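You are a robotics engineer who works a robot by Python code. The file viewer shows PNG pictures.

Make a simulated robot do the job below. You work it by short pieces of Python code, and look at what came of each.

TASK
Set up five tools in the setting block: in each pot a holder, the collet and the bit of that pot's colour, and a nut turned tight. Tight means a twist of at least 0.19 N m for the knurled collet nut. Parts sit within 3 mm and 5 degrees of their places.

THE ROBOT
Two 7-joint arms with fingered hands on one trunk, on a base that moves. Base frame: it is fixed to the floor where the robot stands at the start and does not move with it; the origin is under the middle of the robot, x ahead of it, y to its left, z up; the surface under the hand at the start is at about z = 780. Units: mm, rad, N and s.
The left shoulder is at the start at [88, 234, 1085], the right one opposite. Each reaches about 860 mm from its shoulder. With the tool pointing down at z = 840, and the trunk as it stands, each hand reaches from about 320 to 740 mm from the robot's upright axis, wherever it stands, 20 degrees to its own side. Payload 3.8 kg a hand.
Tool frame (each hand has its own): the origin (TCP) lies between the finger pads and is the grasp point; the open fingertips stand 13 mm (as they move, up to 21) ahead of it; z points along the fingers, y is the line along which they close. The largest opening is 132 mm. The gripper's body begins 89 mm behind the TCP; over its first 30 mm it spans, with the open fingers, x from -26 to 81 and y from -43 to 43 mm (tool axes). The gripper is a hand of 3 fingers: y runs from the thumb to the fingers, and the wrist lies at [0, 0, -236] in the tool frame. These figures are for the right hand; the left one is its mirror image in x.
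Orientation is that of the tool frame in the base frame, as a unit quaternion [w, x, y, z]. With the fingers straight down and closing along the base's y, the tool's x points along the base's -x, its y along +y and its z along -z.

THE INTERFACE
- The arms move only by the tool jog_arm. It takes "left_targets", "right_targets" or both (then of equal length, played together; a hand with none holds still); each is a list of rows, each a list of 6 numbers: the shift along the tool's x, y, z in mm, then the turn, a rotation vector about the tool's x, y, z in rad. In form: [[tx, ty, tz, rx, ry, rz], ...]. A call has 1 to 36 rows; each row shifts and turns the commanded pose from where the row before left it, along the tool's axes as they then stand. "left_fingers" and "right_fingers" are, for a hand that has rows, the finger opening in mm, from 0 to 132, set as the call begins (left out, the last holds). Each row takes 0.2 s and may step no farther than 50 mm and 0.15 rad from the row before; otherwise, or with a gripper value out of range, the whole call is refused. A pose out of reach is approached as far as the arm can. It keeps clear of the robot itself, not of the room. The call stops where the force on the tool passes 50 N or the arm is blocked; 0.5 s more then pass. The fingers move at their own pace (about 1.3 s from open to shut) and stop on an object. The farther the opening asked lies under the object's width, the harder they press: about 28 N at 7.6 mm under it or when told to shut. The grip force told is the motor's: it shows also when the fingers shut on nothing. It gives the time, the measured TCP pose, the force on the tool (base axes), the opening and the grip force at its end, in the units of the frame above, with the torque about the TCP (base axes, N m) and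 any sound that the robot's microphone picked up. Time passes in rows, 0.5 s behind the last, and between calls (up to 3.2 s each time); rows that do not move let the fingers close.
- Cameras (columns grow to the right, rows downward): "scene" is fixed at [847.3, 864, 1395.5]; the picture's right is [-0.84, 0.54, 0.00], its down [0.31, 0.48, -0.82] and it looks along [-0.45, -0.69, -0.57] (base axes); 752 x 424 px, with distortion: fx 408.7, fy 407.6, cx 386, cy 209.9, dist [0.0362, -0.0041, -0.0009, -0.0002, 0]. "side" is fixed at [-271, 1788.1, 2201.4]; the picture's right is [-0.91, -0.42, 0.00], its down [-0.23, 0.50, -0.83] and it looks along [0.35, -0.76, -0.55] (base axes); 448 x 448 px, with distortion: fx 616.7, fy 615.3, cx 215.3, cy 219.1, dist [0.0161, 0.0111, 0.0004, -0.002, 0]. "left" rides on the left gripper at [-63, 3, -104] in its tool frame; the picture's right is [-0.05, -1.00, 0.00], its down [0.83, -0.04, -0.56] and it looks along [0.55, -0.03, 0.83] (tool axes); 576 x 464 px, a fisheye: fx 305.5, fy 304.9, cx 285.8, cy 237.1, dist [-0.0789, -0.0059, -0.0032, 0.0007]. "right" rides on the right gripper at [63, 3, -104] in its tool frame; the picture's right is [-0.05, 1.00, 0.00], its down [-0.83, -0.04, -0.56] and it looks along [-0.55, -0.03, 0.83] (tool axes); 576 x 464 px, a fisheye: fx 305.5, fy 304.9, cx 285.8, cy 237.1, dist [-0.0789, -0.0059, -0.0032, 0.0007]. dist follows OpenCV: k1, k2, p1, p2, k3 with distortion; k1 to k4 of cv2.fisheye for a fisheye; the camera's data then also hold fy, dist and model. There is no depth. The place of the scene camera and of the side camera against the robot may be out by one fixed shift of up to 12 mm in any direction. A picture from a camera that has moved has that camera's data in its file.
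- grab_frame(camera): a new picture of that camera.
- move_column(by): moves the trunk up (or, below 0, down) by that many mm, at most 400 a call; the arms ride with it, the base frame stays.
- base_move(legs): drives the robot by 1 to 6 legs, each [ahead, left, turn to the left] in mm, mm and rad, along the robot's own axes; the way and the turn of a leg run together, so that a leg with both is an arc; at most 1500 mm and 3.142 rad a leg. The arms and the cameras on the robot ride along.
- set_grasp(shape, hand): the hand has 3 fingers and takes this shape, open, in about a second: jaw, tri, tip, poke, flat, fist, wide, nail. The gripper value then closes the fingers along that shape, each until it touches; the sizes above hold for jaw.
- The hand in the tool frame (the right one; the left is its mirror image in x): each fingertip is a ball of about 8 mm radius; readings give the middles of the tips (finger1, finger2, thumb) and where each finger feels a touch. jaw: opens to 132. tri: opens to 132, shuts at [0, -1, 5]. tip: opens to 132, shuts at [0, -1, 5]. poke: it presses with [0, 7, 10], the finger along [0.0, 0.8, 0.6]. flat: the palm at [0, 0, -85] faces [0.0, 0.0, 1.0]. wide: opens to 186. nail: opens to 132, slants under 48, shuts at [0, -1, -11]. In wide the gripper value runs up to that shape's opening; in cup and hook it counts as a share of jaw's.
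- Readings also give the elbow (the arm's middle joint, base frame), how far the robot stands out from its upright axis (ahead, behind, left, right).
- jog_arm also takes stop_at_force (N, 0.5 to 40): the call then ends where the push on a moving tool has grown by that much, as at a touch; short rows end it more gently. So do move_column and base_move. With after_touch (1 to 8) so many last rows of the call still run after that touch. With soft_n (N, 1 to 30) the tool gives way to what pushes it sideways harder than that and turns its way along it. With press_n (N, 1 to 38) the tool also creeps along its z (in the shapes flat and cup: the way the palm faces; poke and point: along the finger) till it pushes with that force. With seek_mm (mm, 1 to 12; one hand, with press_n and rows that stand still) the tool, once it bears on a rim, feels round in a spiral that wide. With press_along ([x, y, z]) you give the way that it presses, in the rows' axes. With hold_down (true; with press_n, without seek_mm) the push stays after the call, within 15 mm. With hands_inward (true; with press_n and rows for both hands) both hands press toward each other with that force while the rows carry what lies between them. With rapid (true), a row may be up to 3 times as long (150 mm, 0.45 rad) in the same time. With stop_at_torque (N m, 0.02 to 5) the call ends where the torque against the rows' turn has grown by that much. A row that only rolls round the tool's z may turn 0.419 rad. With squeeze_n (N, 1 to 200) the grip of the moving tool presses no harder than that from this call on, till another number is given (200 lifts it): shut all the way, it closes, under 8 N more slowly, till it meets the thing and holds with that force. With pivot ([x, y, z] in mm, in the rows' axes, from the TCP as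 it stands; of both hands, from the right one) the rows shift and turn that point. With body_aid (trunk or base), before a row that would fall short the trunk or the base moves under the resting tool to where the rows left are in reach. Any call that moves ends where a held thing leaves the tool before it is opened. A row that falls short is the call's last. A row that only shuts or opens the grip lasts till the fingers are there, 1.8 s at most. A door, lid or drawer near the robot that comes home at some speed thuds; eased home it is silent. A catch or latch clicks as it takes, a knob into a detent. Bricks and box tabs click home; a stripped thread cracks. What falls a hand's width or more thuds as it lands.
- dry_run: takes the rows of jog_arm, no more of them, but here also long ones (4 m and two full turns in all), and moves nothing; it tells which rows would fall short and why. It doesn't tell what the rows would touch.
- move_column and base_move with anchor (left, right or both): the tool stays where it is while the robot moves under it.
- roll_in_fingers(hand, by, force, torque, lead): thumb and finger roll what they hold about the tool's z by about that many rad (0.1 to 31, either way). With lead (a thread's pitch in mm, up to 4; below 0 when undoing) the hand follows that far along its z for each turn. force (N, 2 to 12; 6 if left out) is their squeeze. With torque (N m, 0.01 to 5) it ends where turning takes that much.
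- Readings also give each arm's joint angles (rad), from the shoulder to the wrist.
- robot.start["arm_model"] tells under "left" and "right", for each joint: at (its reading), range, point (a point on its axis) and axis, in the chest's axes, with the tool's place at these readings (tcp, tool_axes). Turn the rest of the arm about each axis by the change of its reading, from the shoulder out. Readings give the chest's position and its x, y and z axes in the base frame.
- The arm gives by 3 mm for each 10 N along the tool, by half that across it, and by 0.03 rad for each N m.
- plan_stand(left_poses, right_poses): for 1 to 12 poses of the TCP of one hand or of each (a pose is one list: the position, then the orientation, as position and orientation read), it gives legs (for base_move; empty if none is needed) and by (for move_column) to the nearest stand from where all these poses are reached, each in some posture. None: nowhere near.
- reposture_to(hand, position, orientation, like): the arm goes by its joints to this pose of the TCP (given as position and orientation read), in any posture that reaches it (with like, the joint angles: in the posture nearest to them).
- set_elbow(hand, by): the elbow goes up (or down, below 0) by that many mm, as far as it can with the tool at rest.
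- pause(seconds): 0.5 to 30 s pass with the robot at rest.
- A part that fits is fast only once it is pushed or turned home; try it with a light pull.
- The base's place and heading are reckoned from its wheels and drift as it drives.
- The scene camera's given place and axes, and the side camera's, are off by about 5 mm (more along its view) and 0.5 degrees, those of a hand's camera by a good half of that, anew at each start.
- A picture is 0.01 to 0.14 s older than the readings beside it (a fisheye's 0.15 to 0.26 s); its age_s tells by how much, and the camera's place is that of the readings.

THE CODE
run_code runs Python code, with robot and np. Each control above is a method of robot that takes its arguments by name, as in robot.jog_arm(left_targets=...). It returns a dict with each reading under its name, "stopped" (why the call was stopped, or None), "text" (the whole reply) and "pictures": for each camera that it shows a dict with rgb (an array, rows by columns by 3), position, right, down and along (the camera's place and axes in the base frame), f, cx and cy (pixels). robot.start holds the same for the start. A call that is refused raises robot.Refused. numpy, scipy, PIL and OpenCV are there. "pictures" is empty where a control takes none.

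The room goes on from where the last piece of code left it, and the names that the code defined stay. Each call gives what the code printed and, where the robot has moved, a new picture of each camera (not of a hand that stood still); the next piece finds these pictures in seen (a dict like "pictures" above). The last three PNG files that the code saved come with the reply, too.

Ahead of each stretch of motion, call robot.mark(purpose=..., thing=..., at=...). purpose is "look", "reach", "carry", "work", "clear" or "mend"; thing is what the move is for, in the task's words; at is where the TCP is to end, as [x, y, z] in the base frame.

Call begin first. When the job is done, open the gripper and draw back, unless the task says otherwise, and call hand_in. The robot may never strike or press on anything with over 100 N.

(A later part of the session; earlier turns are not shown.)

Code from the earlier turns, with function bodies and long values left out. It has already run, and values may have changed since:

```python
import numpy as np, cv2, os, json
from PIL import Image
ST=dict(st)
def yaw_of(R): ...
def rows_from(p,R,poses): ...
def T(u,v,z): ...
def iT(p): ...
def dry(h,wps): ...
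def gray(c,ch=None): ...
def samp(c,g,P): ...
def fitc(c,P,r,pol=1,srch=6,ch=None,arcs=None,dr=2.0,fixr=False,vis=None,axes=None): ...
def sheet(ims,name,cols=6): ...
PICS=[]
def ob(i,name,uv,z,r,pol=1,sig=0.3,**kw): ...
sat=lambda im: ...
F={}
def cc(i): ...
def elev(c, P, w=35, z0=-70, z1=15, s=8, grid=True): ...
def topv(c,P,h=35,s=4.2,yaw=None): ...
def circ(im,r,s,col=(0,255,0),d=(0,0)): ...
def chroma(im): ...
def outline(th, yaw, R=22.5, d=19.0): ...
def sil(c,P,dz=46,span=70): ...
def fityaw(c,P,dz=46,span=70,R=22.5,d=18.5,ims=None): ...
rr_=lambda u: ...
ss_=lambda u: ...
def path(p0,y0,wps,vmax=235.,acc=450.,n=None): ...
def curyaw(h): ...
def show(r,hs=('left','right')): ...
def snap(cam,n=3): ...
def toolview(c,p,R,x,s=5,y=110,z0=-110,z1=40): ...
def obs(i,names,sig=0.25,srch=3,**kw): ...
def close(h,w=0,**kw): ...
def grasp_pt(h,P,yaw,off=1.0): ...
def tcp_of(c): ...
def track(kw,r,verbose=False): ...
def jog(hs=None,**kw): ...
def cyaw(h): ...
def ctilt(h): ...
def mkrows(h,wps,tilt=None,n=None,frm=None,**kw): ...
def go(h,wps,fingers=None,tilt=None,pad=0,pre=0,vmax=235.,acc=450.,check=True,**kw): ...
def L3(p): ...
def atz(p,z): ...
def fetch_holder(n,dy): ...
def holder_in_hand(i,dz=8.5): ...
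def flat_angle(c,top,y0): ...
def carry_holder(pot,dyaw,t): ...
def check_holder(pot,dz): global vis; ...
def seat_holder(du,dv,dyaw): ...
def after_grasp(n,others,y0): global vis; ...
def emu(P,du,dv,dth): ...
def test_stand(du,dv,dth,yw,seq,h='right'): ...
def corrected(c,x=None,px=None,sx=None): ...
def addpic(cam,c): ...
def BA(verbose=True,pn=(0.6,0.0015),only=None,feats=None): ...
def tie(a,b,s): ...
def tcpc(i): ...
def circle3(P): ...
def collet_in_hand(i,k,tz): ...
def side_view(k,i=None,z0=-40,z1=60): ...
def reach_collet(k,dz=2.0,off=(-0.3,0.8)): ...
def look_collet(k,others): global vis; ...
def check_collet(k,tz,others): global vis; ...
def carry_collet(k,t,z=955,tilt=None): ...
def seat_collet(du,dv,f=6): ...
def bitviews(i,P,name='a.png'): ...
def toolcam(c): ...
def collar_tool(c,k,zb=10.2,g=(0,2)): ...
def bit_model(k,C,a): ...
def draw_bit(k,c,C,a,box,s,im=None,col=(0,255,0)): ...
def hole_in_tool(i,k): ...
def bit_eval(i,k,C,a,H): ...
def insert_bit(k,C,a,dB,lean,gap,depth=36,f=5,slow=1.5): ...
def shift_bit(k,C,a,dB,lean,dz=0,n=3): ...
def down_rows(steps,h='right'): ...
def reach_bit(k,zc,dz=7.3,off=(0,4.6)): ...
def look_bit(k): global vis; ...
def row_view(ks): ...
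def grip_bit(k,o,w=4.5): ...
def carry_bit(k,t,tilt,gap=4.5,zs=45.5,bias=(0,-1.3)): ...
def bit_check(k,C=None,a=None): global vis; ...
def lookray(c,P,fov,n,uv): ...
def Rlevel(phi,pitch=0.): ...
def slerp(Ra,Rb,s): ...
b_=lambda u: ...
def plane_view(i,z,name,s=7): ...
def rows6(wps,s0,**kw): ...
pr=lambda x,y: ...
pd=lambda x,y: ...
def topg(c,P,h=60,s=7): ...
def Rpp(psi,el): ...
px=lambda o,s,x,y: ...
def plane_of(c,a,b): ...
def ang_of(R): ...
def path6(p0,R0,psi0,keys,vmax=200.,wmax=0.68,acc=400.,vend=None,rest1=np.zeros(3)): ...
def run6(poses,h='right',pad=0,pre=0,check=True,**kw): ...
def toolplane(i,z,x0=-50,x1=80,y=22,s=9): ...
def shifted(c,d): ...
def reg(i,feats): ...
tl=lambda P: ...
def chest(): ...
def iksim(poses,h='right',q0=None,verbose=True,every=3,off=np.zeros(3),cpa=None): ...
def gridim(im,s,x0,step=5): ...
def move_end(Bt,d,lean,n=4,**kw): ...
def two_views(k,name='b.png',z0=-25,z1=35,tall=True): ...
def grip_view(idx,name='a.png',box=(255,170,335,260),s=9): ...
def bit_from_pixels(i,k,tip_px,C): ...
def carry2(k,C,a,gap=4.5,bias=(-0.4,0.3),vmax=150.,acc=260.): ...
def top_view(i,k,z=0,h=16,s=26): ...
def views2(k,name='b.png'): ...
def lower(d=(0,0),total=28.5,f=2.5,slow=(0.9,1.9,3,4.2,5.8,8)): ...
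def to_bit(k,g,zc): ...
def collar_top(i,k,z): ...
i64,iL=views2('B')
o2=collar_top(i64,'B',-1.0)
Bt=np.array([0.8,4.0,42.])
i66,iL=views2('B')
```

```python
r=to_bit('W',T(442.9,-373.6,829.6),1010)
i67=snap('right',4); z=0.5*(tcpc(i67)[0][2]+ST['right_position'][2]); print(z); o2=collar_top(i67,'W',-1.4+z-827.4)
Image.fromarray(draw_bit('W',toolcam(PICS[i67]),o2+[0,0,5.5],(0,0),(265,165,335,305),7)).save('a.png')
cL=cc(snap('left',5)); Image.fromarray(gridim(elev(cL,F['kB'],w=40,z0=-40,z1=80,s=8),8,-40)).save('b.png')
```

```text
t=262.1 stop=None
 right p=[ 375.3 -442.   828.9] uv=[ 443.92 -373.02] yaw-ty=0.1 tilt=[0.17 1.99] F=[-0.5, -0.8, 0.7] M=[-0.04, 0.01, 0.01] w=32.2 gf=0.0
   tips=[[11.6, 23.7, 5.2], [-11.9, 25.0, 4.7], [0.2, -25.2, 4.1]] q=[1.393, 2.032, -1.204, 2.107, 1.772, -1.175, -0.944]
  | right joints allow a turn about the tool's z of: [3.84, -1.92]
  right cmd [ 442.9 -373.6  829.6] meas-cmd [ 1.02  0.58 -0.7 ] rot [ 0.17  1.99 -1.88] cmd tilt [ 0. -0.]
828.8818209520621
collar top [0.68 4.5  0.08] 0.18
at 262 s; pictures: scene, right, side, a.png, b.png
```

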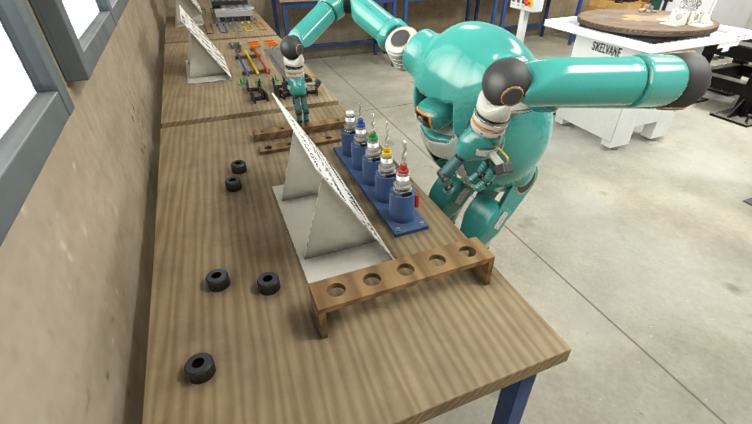

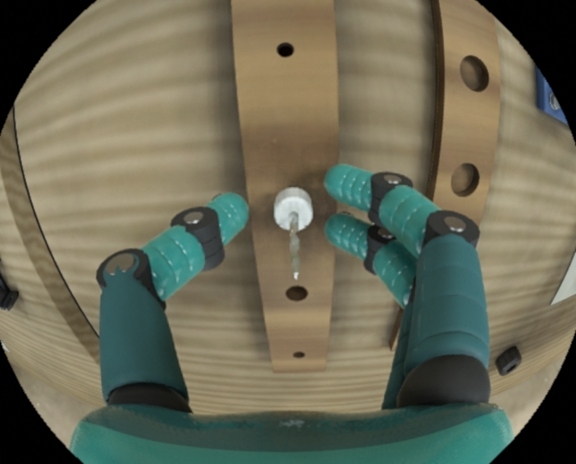

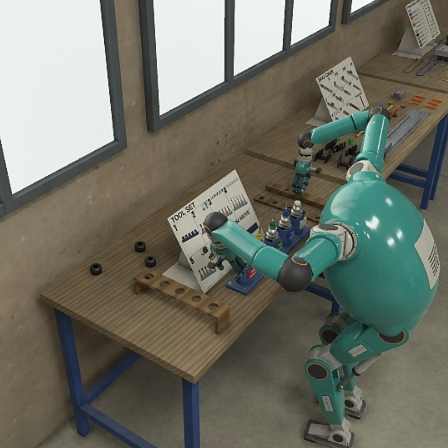

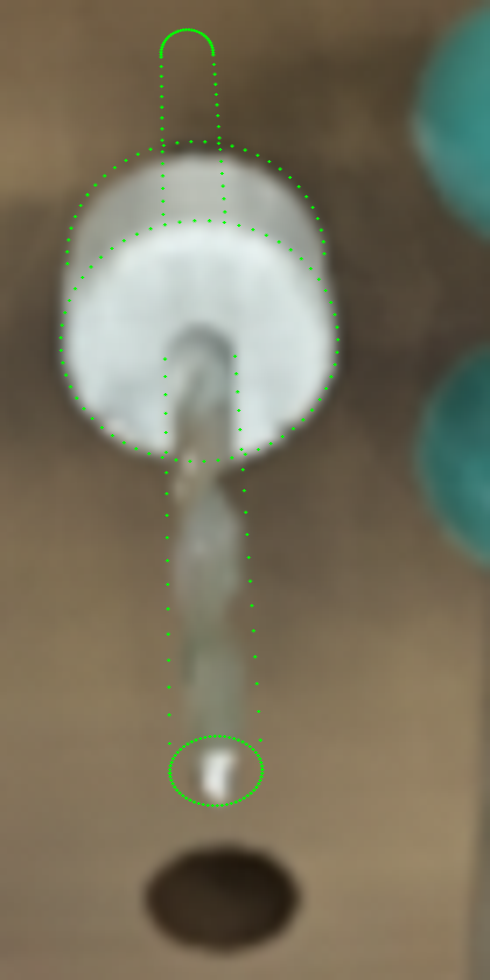

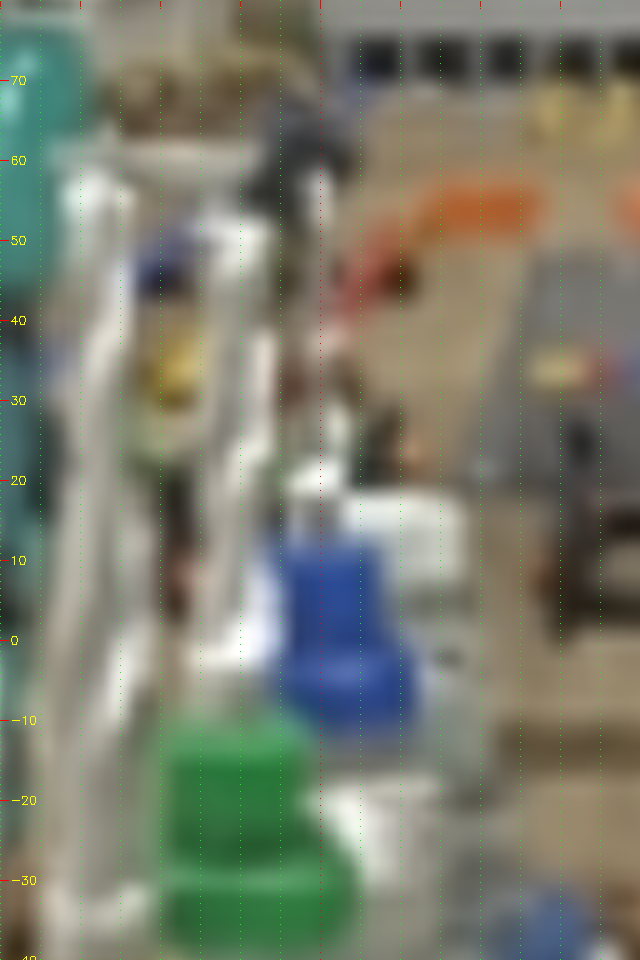

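```python
r=jog(right_targets=[[0.]*6]*9,right_fingers=3.0,squeeze_n=4.5)
i68=snap('right',4); print(circle3(ST['right_fingertips'])); o2=collar_top(i68,'W',0.0)
Image.fromarray(draw_bit('W',toolcam(PICS[i68]),o2+[0,0,5.5],(0,0),(265,165,335,305),7)).save('a.png')
```

```text
t=265.1 stop=None
 right p=[ 375.4 -442.   829.2] uv=[ 444.02 -373.01] yaw-ty=0.1 tilt=[ 1.99 -0.17] F=[-0.3, 0.1, 0.4] M=[0.01, -0.02, 0.03] w=7.0 gf=4.5
   tips=[[11.9, 11.5, 4.7], [-11.8, 11.0, 5.1], [0.2, -13.4, 3.9]] q=[1.393, 2.033, -1.204, 2.107, 1.772, -1.175, -0.944]
  | left_mean force: [-0.1, 0.02, -0.08]
  | right_mean force: [0.13, 0.24, -0.11]
  | right_touch: [[6.4, 7.1, 6.8], [-5.5, 8.1, 5.6], [0.1, -5.7, 3.4]]
  | right joints allow a turn about the tool's z of: [3.84, -1.92]
  right cmd [ 442.9 -373.6  829.6] meas-cmd [ 1.12  0.59 -0.4 ] rot [ 1.99 -0.17 -1.88] cmd tilt [ 0. -0.]
(array([0.25, 1.78]), np.float64(15.175436280611292))
collar top [-0.2   4.42  0.  ] 0.52
at 265 s; pictures: scene, right, side, a.png
```

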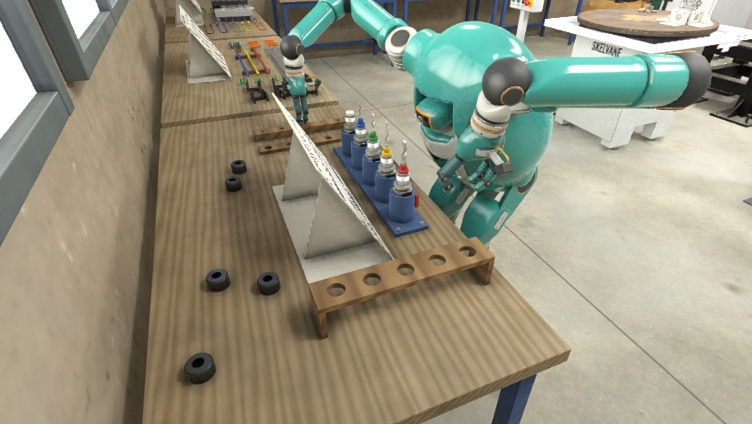

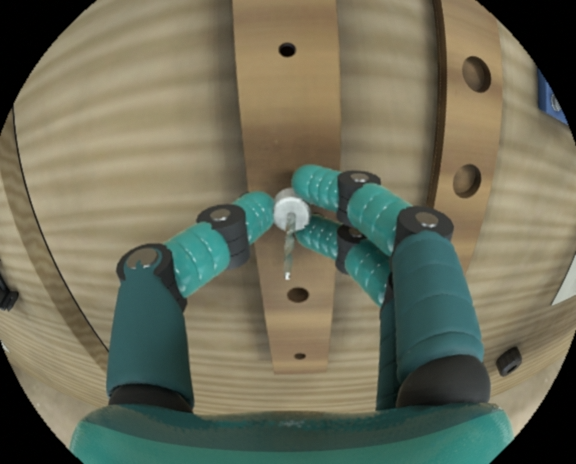

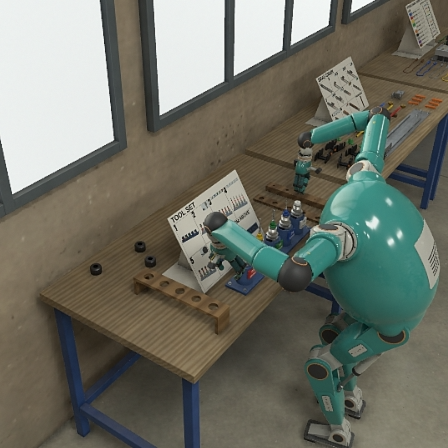

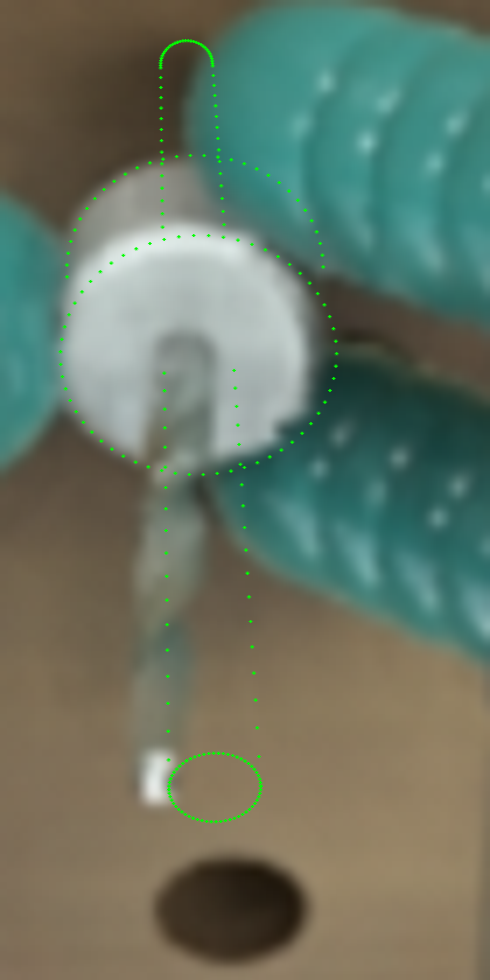

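```python
r=carry2('W',(0.8,3.8,2.0),(0.0,0.014),gap=5.2,bias=(-2.6,0.1),vmax=150.)
i69,iL=views2('W')
Image.fromarray(draw_bit('W',toolcam(PICS[i69]),(0.4,3.8,5.5),(0,0.014),(265,135,335,305),6)).save('a.png')
Image.fromarray(gridim(elev(cc(iL),F['kW'],w=30,z0=-30,z1=110,s=8),8,-30)).save('c.png')
```

```text
20 [ 334.46 -134.61  975.88]
t=269.5 stop=None
 right p=[ 309.4 -190.1  976.6] uv=[ 336.83 -135.69] yaw-ty=-0.0 tilt=[12.13  0.98] F=[0.6, 0.5, -0.3] M=[-0.01, -0.01, -0.03] w=6.5 gf=4.0
   tips=[[12.0, 9.7, 5.2], [-11.8, 11.0, 5.1], [0.2, -13.4, 3.9]] q=[1.918, 1.422, -0.831, 2.457, 2.079, -1.742, 0.171]
  | right_touch: [[6.0, 7.2, 5.7], [-6.5, 8.3, 6.9], [-0.3, -5.0, 4.1]]
  | right joints allow a turn about the tool's z of: [2.967, -3.316]
  right cmd [ 334.46 -134.61  975.88] meas-cmd [ 2.37 -1.08  0.72] rot [-1.87  0.99  0.27] cmd tilt [14.  0.]
[ 335.89 -134.07  975.67]
at 270 s; pictures: scene, right, side, b.png, a.png, c.png
```

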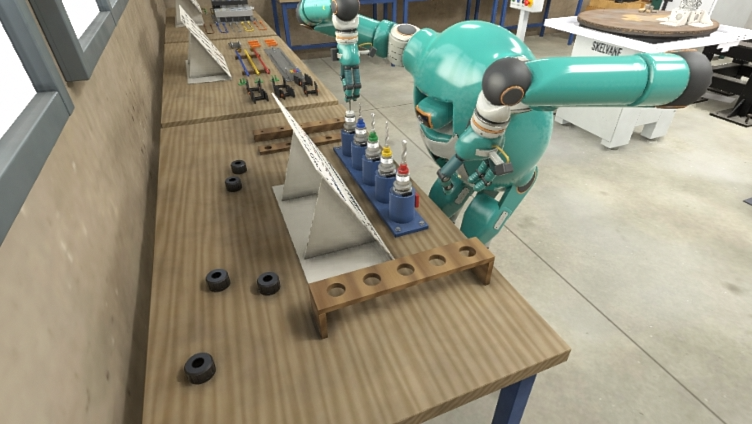

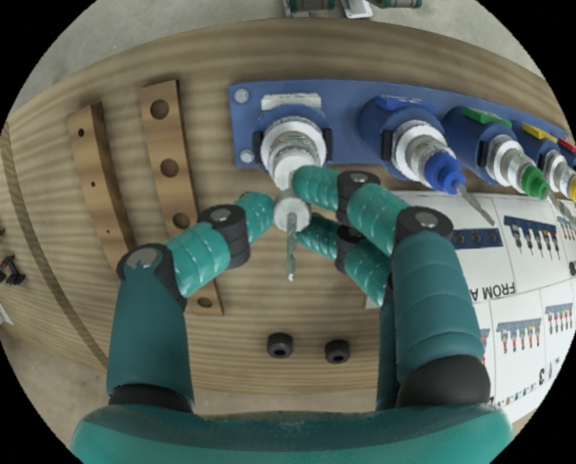

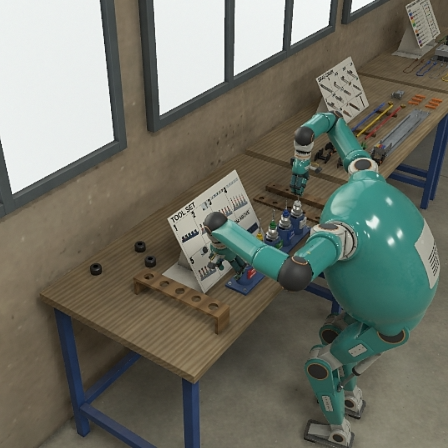

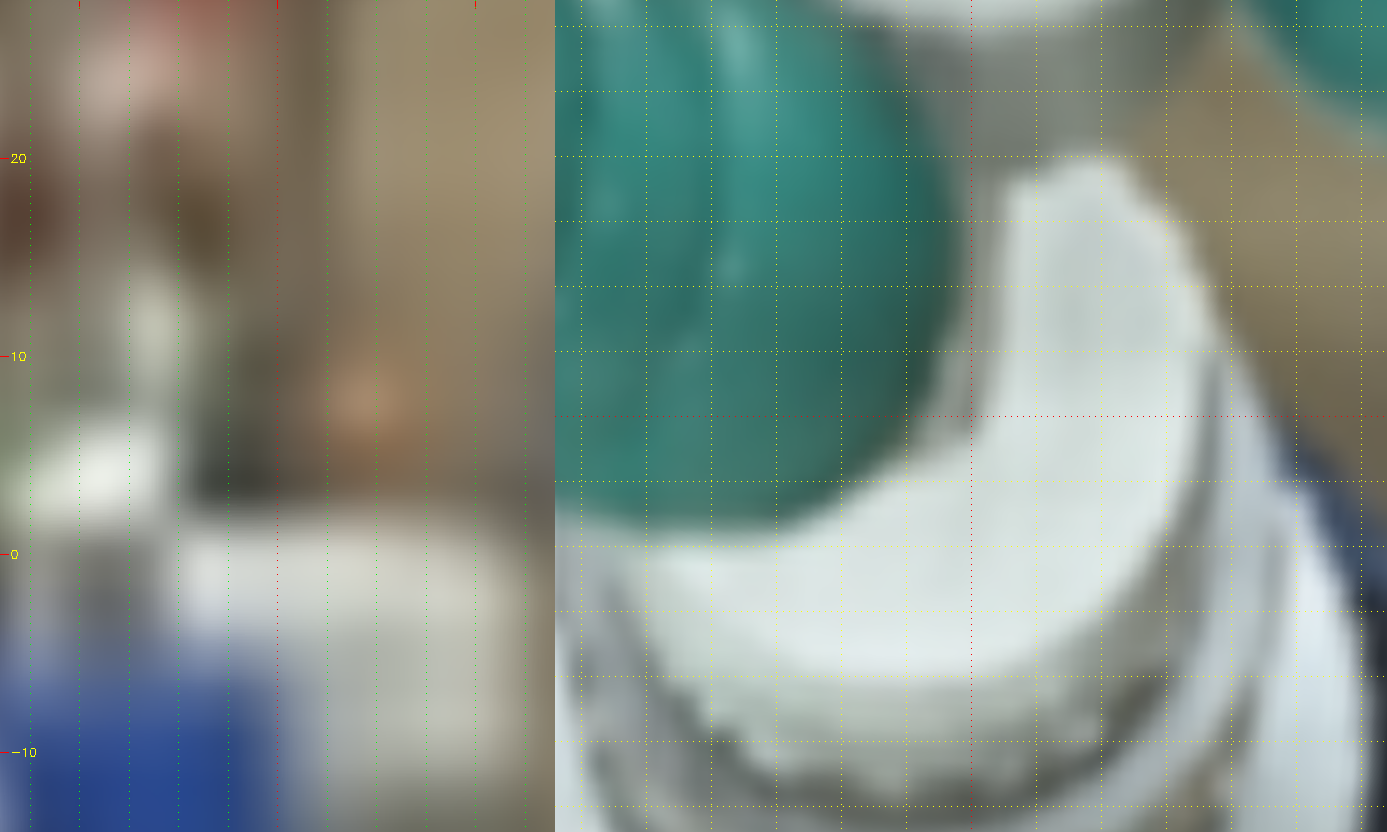

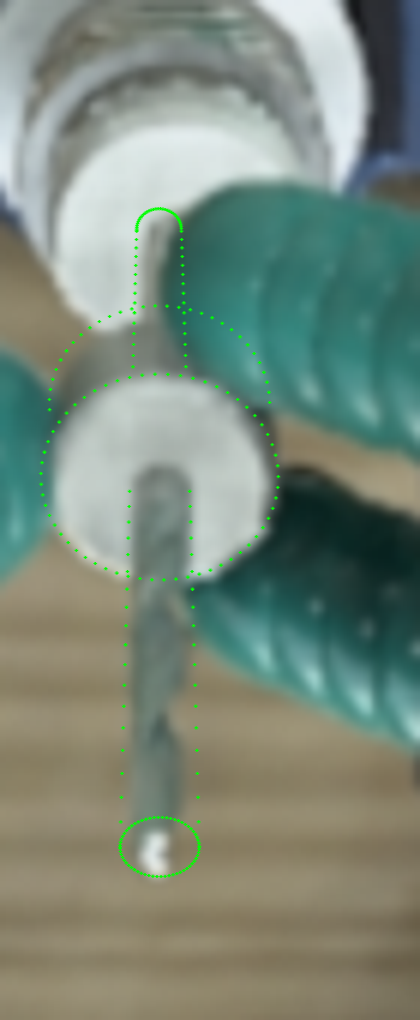

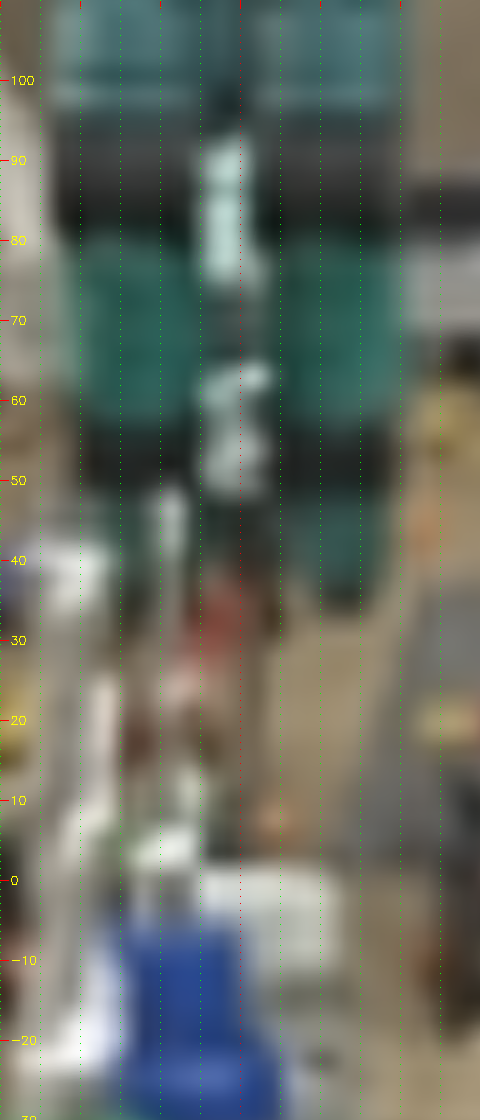

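```python
i69b=snap('right',16)
Bt=np.array([0.8,4.3,42.])
r=move_end(Bt,(0.0,0.6,-3.6),(0,0),n=2,stop_at_force=2.0)
i70,iL=views2('W'); i70b=snap('right',16)
def enh(i,box=(272,155,312,195),s=20,lo=90,hi=235):
    g=cv2.resize(PICS[i]['rgb'][box[1]:box[3],box[0]:box[2]].astype(np.float32),None,fx=s,fy=s,interpolation=cv2.INTER_CUBIC)
    im=np.clip((g-lo)/(hi-lo)*255,0,255).astype(np.uint8); im[::100,::8]=(255,0,0); im[::8,::100]=(255,0,0); return im
sheet([enh(i69b),enh(i70b)],'a.png',2)
```

```text
t=270.7 stop=stopped in row 3 (right hand): the force on the tool changed by as much as was asked; the commanded pose now lies on the row's line, as far along as the tool got
 right p=[ 309.3 -188.7  972.7] uv=[ 336.5  -134.33] yaw-ty=0.1 tilt=[10.13  1.16] F=[0.0, -0.4, 0.7] M=[0.0, 0.0, -0.02] w=6.5 gf=5.0
   tips=[[12.0, 9.7, 5.2], [-11.8, 11.0, 5.1], [0.2, -13.4, 3.9]] q=[1.911, 1.422, -0.833, 2.463, 2.07, -1.735, 0.171]
  | right_touch: [[6.1, 7.2, 5.7], [-6.4, 7.0, 5.4], [-0.2, -5.1, 3.2]]
  | right joints allow a turn about the tool's z of: [2.967, -3.316]
  | stopped in row 3 (right hand): the force on the tool changed by as much as was asked; the commanded pose now lies on the row's line, as far along as the tool got
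  right cmd [ 336.5  -134.33  972.7 ] meas-cmd [0. 0. 0.] rot [0. 0. 0.] cmd tilt [10.13  1.16]
[ 335.72 -133.82  972.65]
at 271 s; pictures: scene, right, side, b.png, a.png
```

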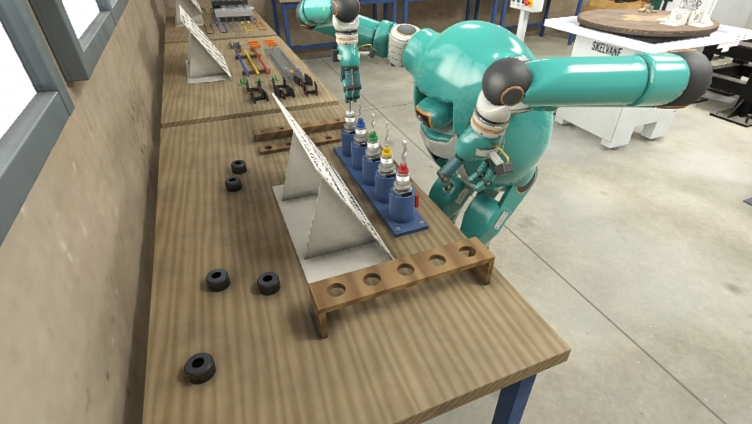

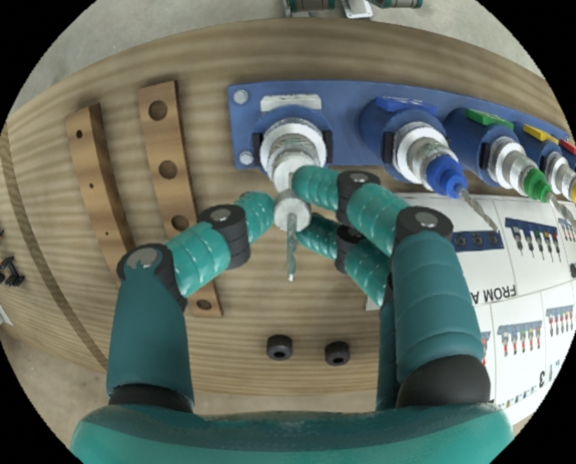

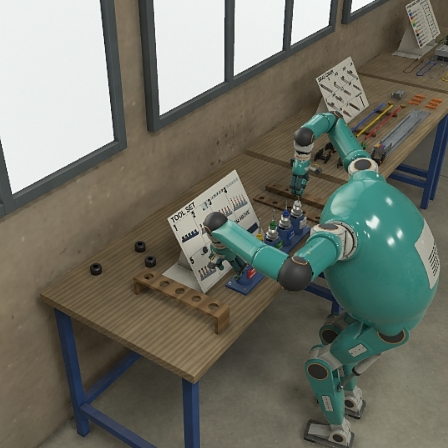

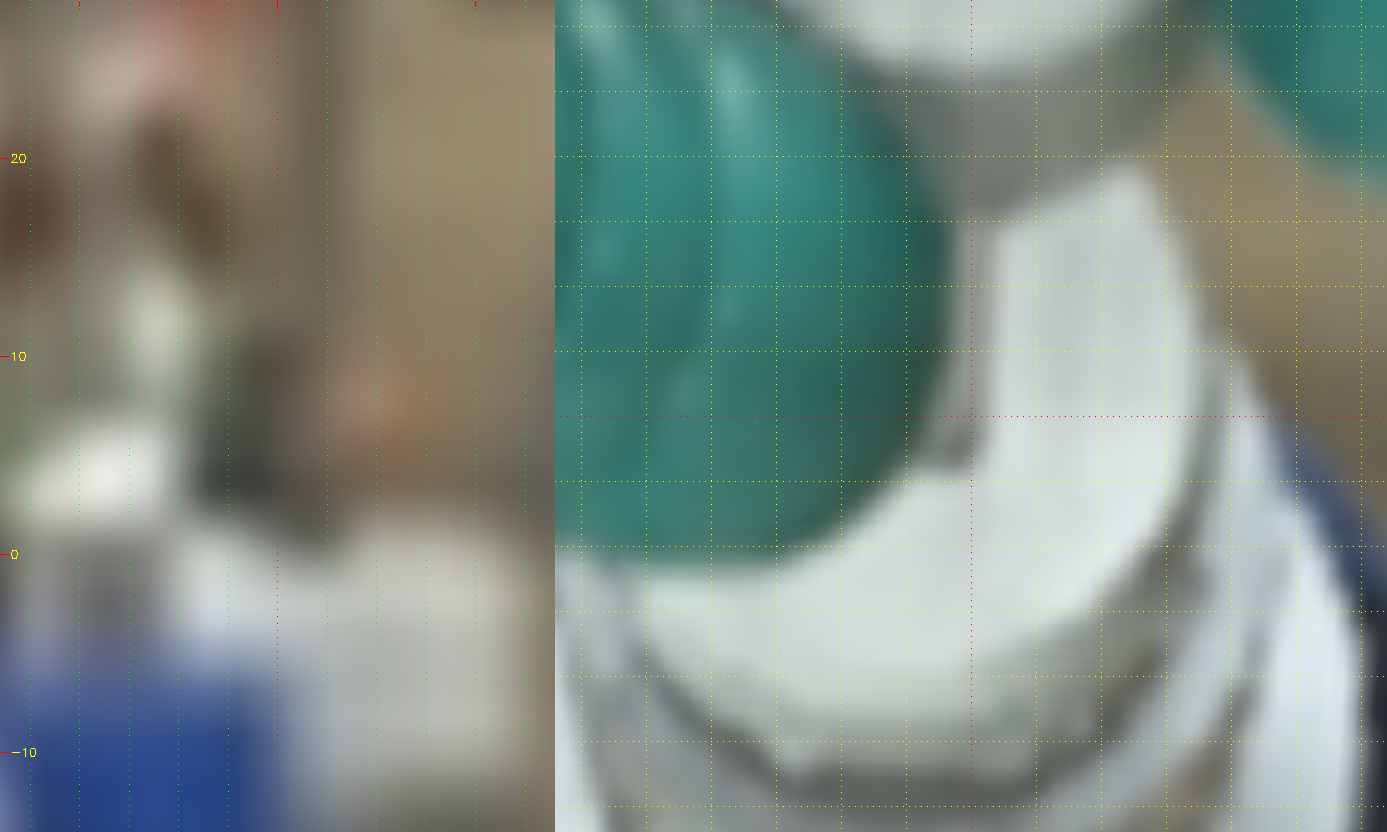

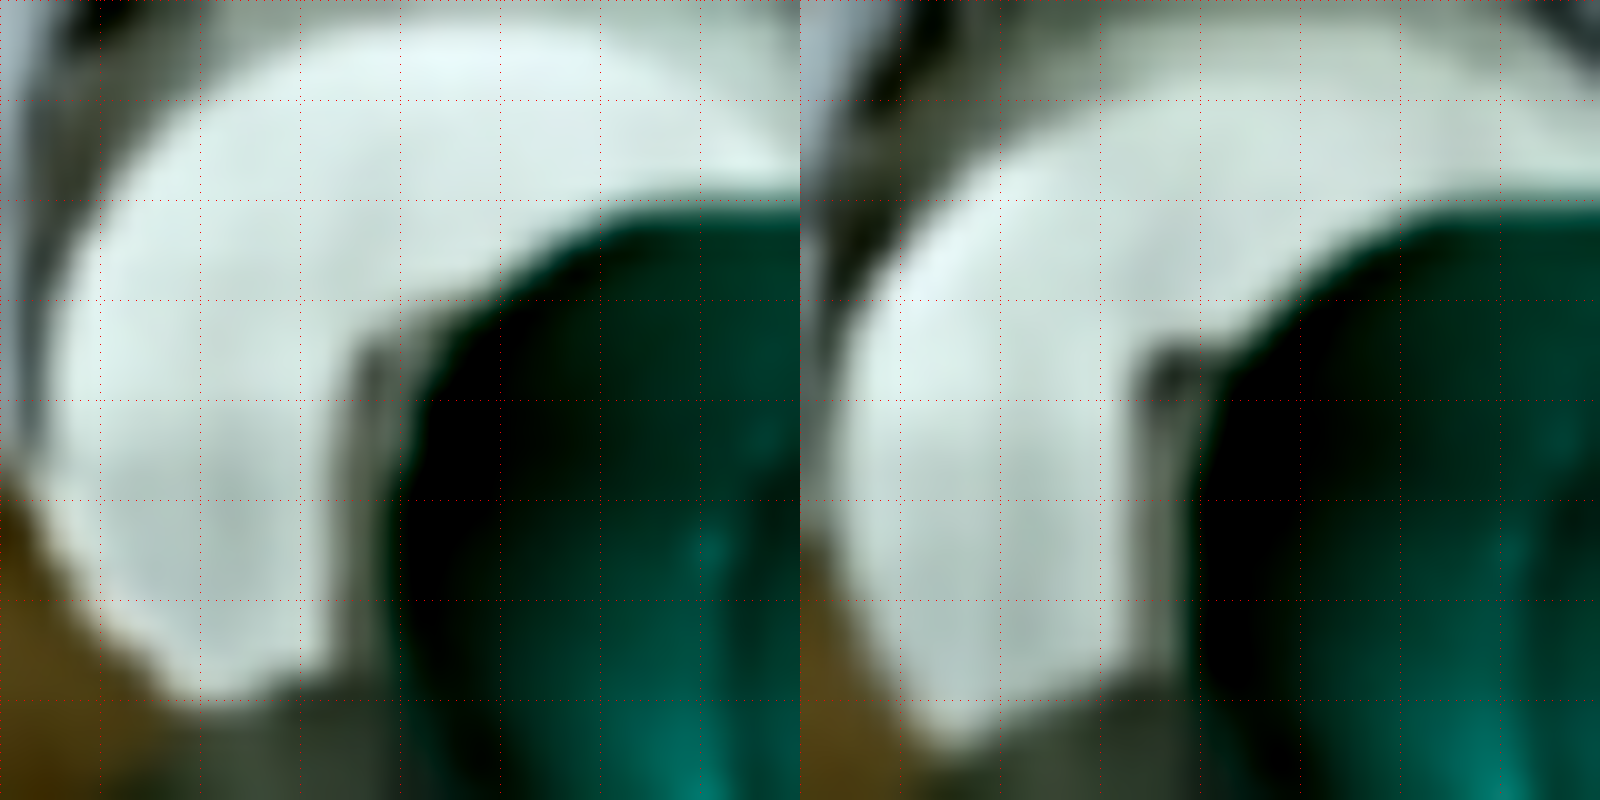

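```python
r=move_end(Bt,(1.6,1.0,0.8),(0,0),n=1)
i71,iL=views2('W'); i71b=snap('right',16)
sheet([enh(i70b),enh(i71b)],'a.png',2)
```

```text
t=271.2 stop=None
 right p=[ 310.4 -188.7  973.7] uv=[ 337.58 -134.14] yaw-ty=-0.0 tilt=[10.31  3.15] F=[-0.3, -0.9, -0.3] M=[-0.03, 0.0, 0.02] w=6.5 gf=5.0
   tips=[[12.0, 9.7, 5.2], [-11.8, 11.0, 5.1], [0.2, -13.4, 3.9]] q=[1.911, 1.421, -0.833, 2.457, 2.07, -1.738, 0.169]
  | right_touch: [[5.6, 8.1, 5.4], [-6.2, 6.8, 4.9], [0.1, -4.8, 3.5]]
  | right joints allow a turn about the tool's z of: [2.967, -3.316]
  right cmd [ 338.1  -133.33  973.5 ] meas-cmd [-0.52 -0.82  0.2 ] rot [0.17 2.01 2.15] cmd tilt [10.13  1.16]
[ 337.16 -133.29  974.37]
at 271 s; pictures: scene, side, b.png, a.png
```

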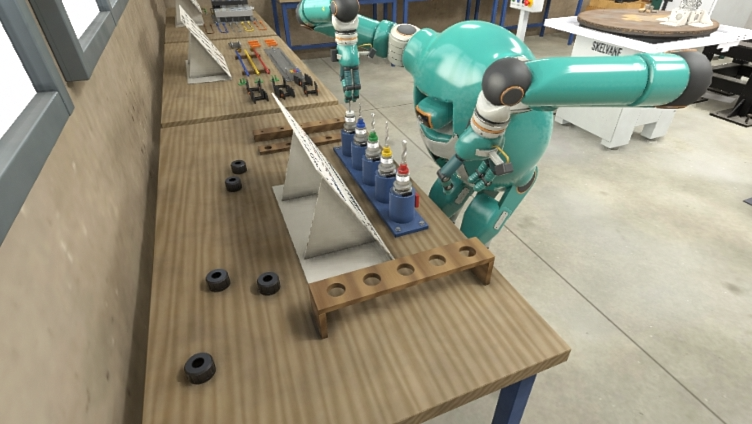

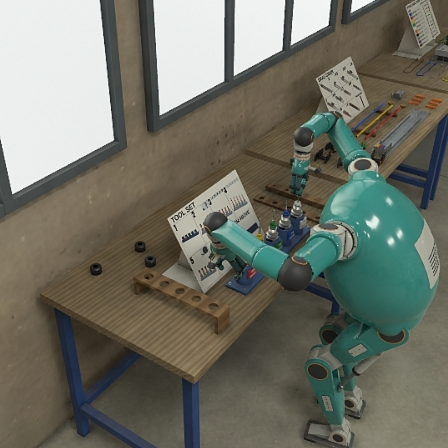

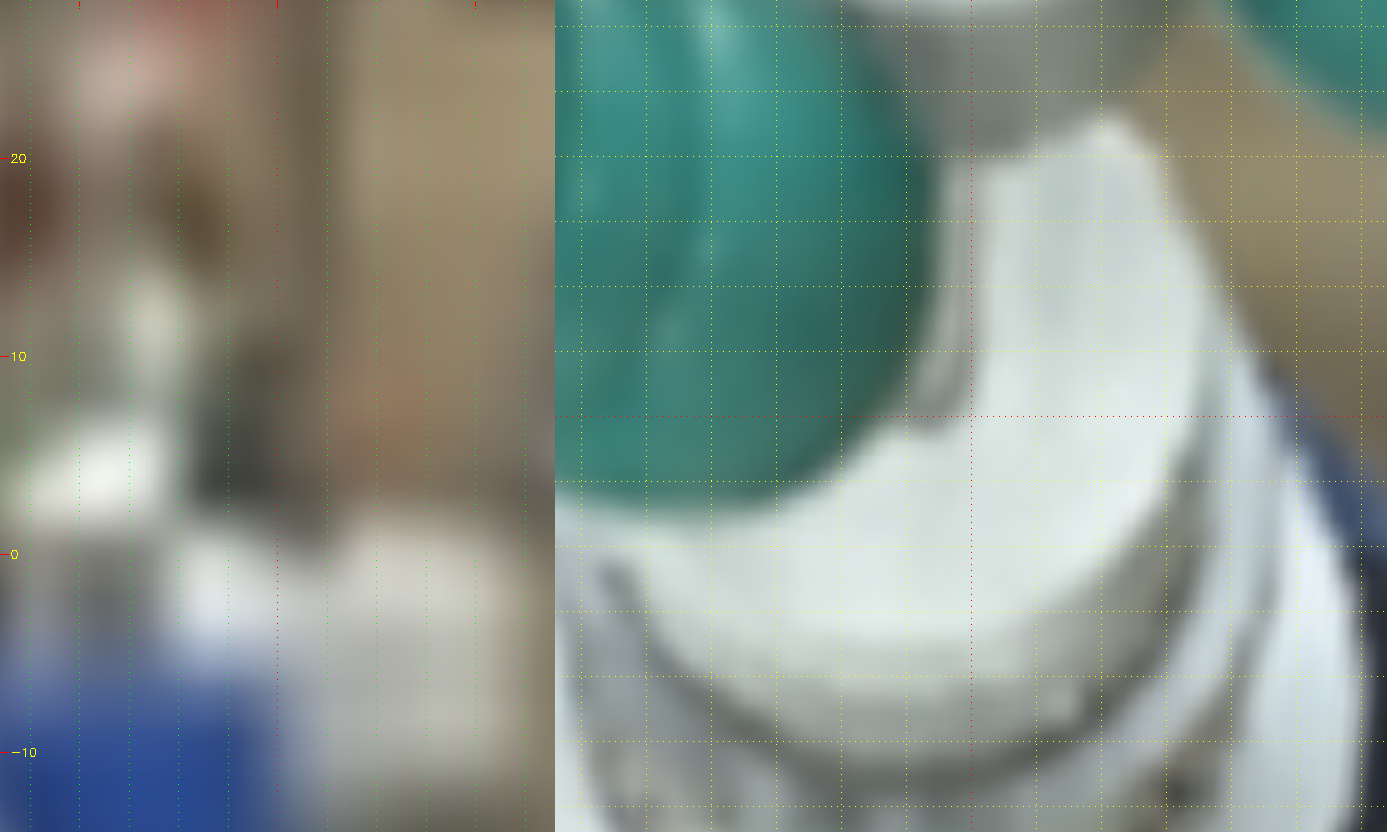

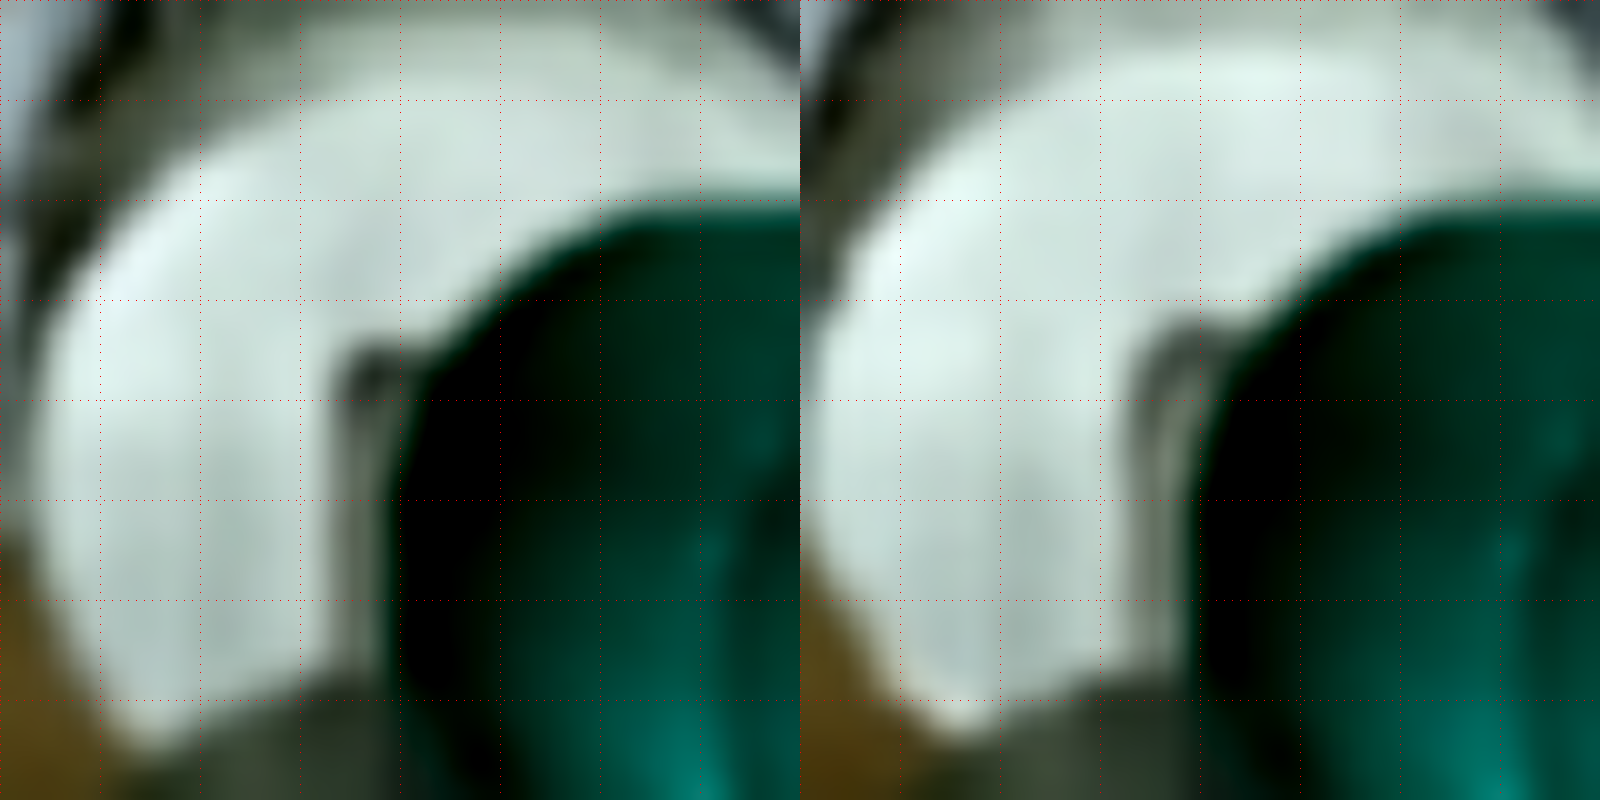

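```python
r=move_end(Bt,(0.95,0.55,0.0),(0,0),n=1)
i72,iL=views2('W'); i72b=snap('right',16)
sheet([enh(i71b),enh(i72b)],'a.png',2)
```

```text
t=272.0 stop=None
 right p=[ 312.  -187.2  974.3] uv=[ 338.91 -132.39] yaw-ty=-0.0 tilt=[10.14  1.15] F=[-0.1, 0.2, 0.0] M=[0.0, -0.01, 0.01] w=6.5 gf=4.5
   tips=[[12.0, 9.7, 5.2], [-11.8, 11.0, 5.1], [0.2, -13.4, 3.9]] q=[1.911, 1.415, -0.836, 2.454, 2.065, -1.74, 0.169]
  | right_touch: [[6.1, 7.5, 4.5], [-6.3, 7.5, 5.9], [0.4, -5.5, 4.2]]
  | right joints allow a turn about the tool's z of: [2.967, -3.316]
  right cmd [ 339.05 -132.78  973.5 ] meas-cmd [-0.14  0.38  0.8 ] rot [0.01 0.01 2.16] cmd tilt [10.13  1.16]
[ 337.89 -132.82  974.25]
at 272 s; pictures: scene, side, b.png, a.png
```

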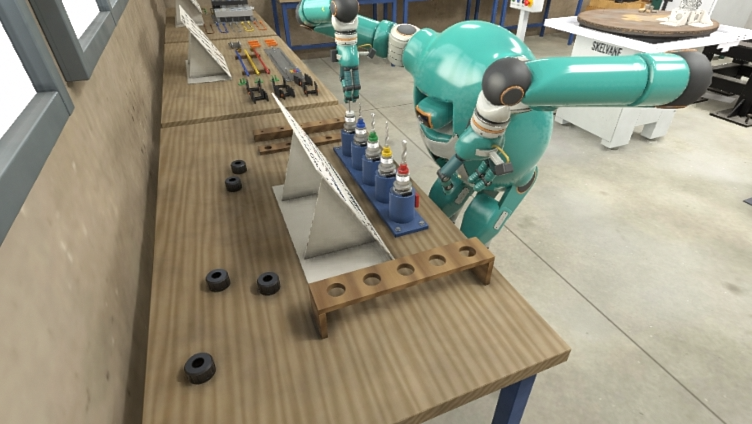

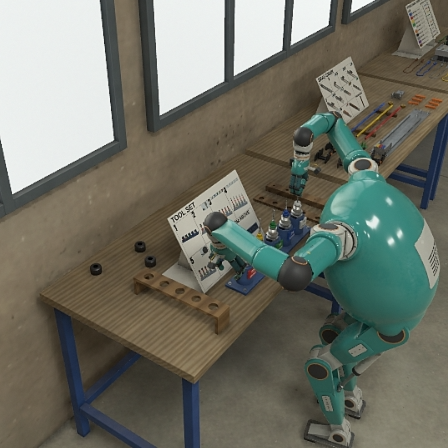

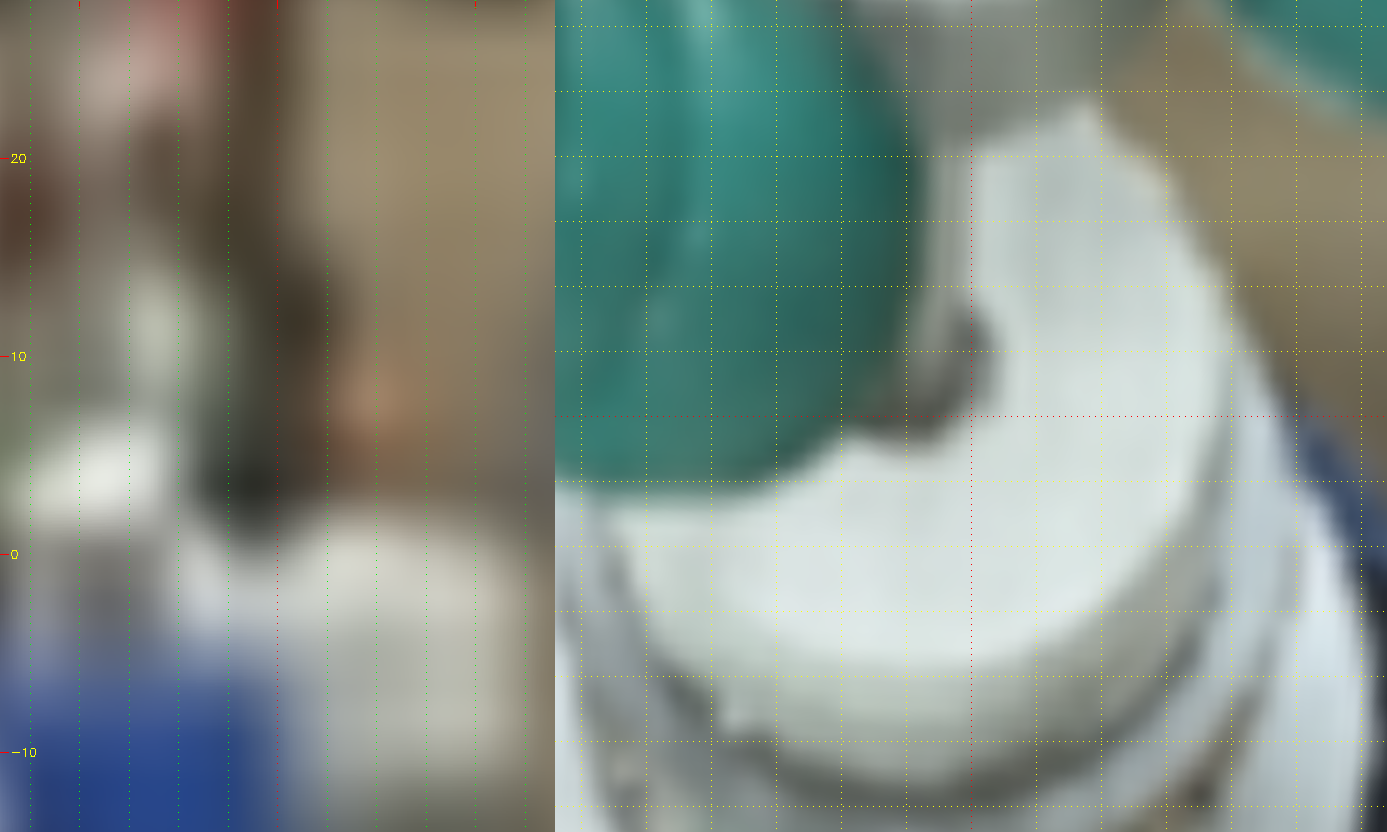

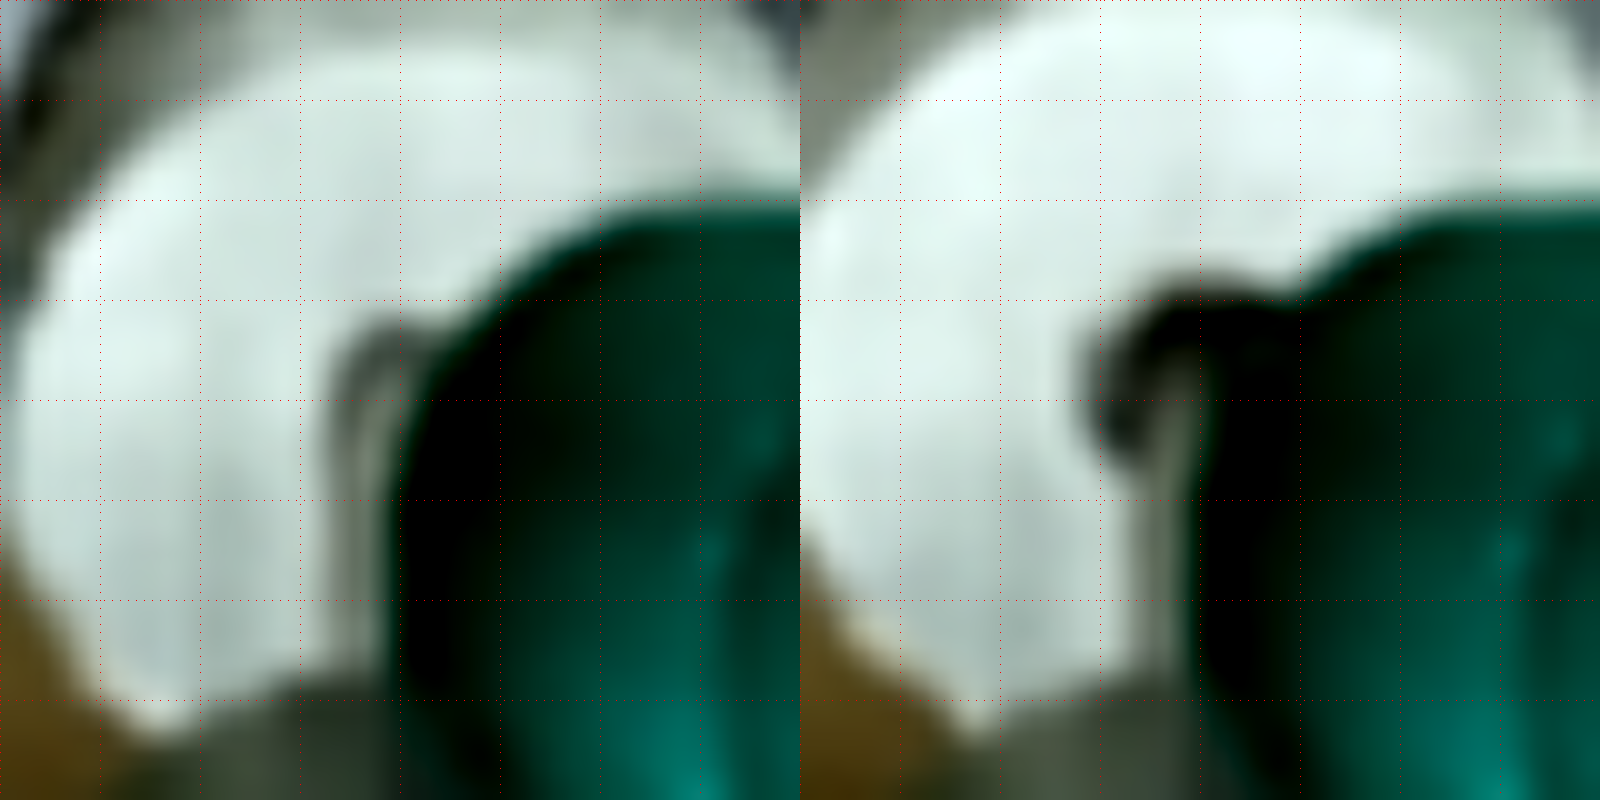

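```python
r=lower((-0.8,-0.6),total=31.,f=2.2,slow=(0.1,0.5,1.2,2.0,2.9,4.0,5.6,8))
i73,iL=views2('W'); i73b=snap('right',16)
sheet([enh(i72b),enh(i73b)],'a.png',2)
```

```text
t=275.1 stop=None
 right p=[ 310.3 -188.6  942.3] uv=[ 337.47 -134.06] yaw-ty=0.1 tilt=[10.13  1.16] F=[0.0, 0.0, 0.6] M=[0.03, -0.01, -0.01] w=6.6 gf=4.7
   tips=[[12.0, 9.7, 5.2], [-11.8, 11.0, 5.1], [0.2, -13.4, 3.9]] q=[1.836, 1.415, -0.866, 2.501, 1.972, -1.691, 0.175]
  | right_touch: [[7.1, 8.3, 8.2], [-7.0, 7.9, 7.5], [0.0, -4.5, 4.0]]
  | right joints allow a turn about the tool's z of: [2.793, -3.316]
  right cmd [ 338.25 -133.38  942.5 ] meas-cmd [-0.78 -0.68 -0.2 ] rot [0. 0. 0.] cmd tilt [10.13  1.16]
[ 337.22 -132.09  943.23]
at 275 s; pictures: scene, right, side, b.png, a.png
```

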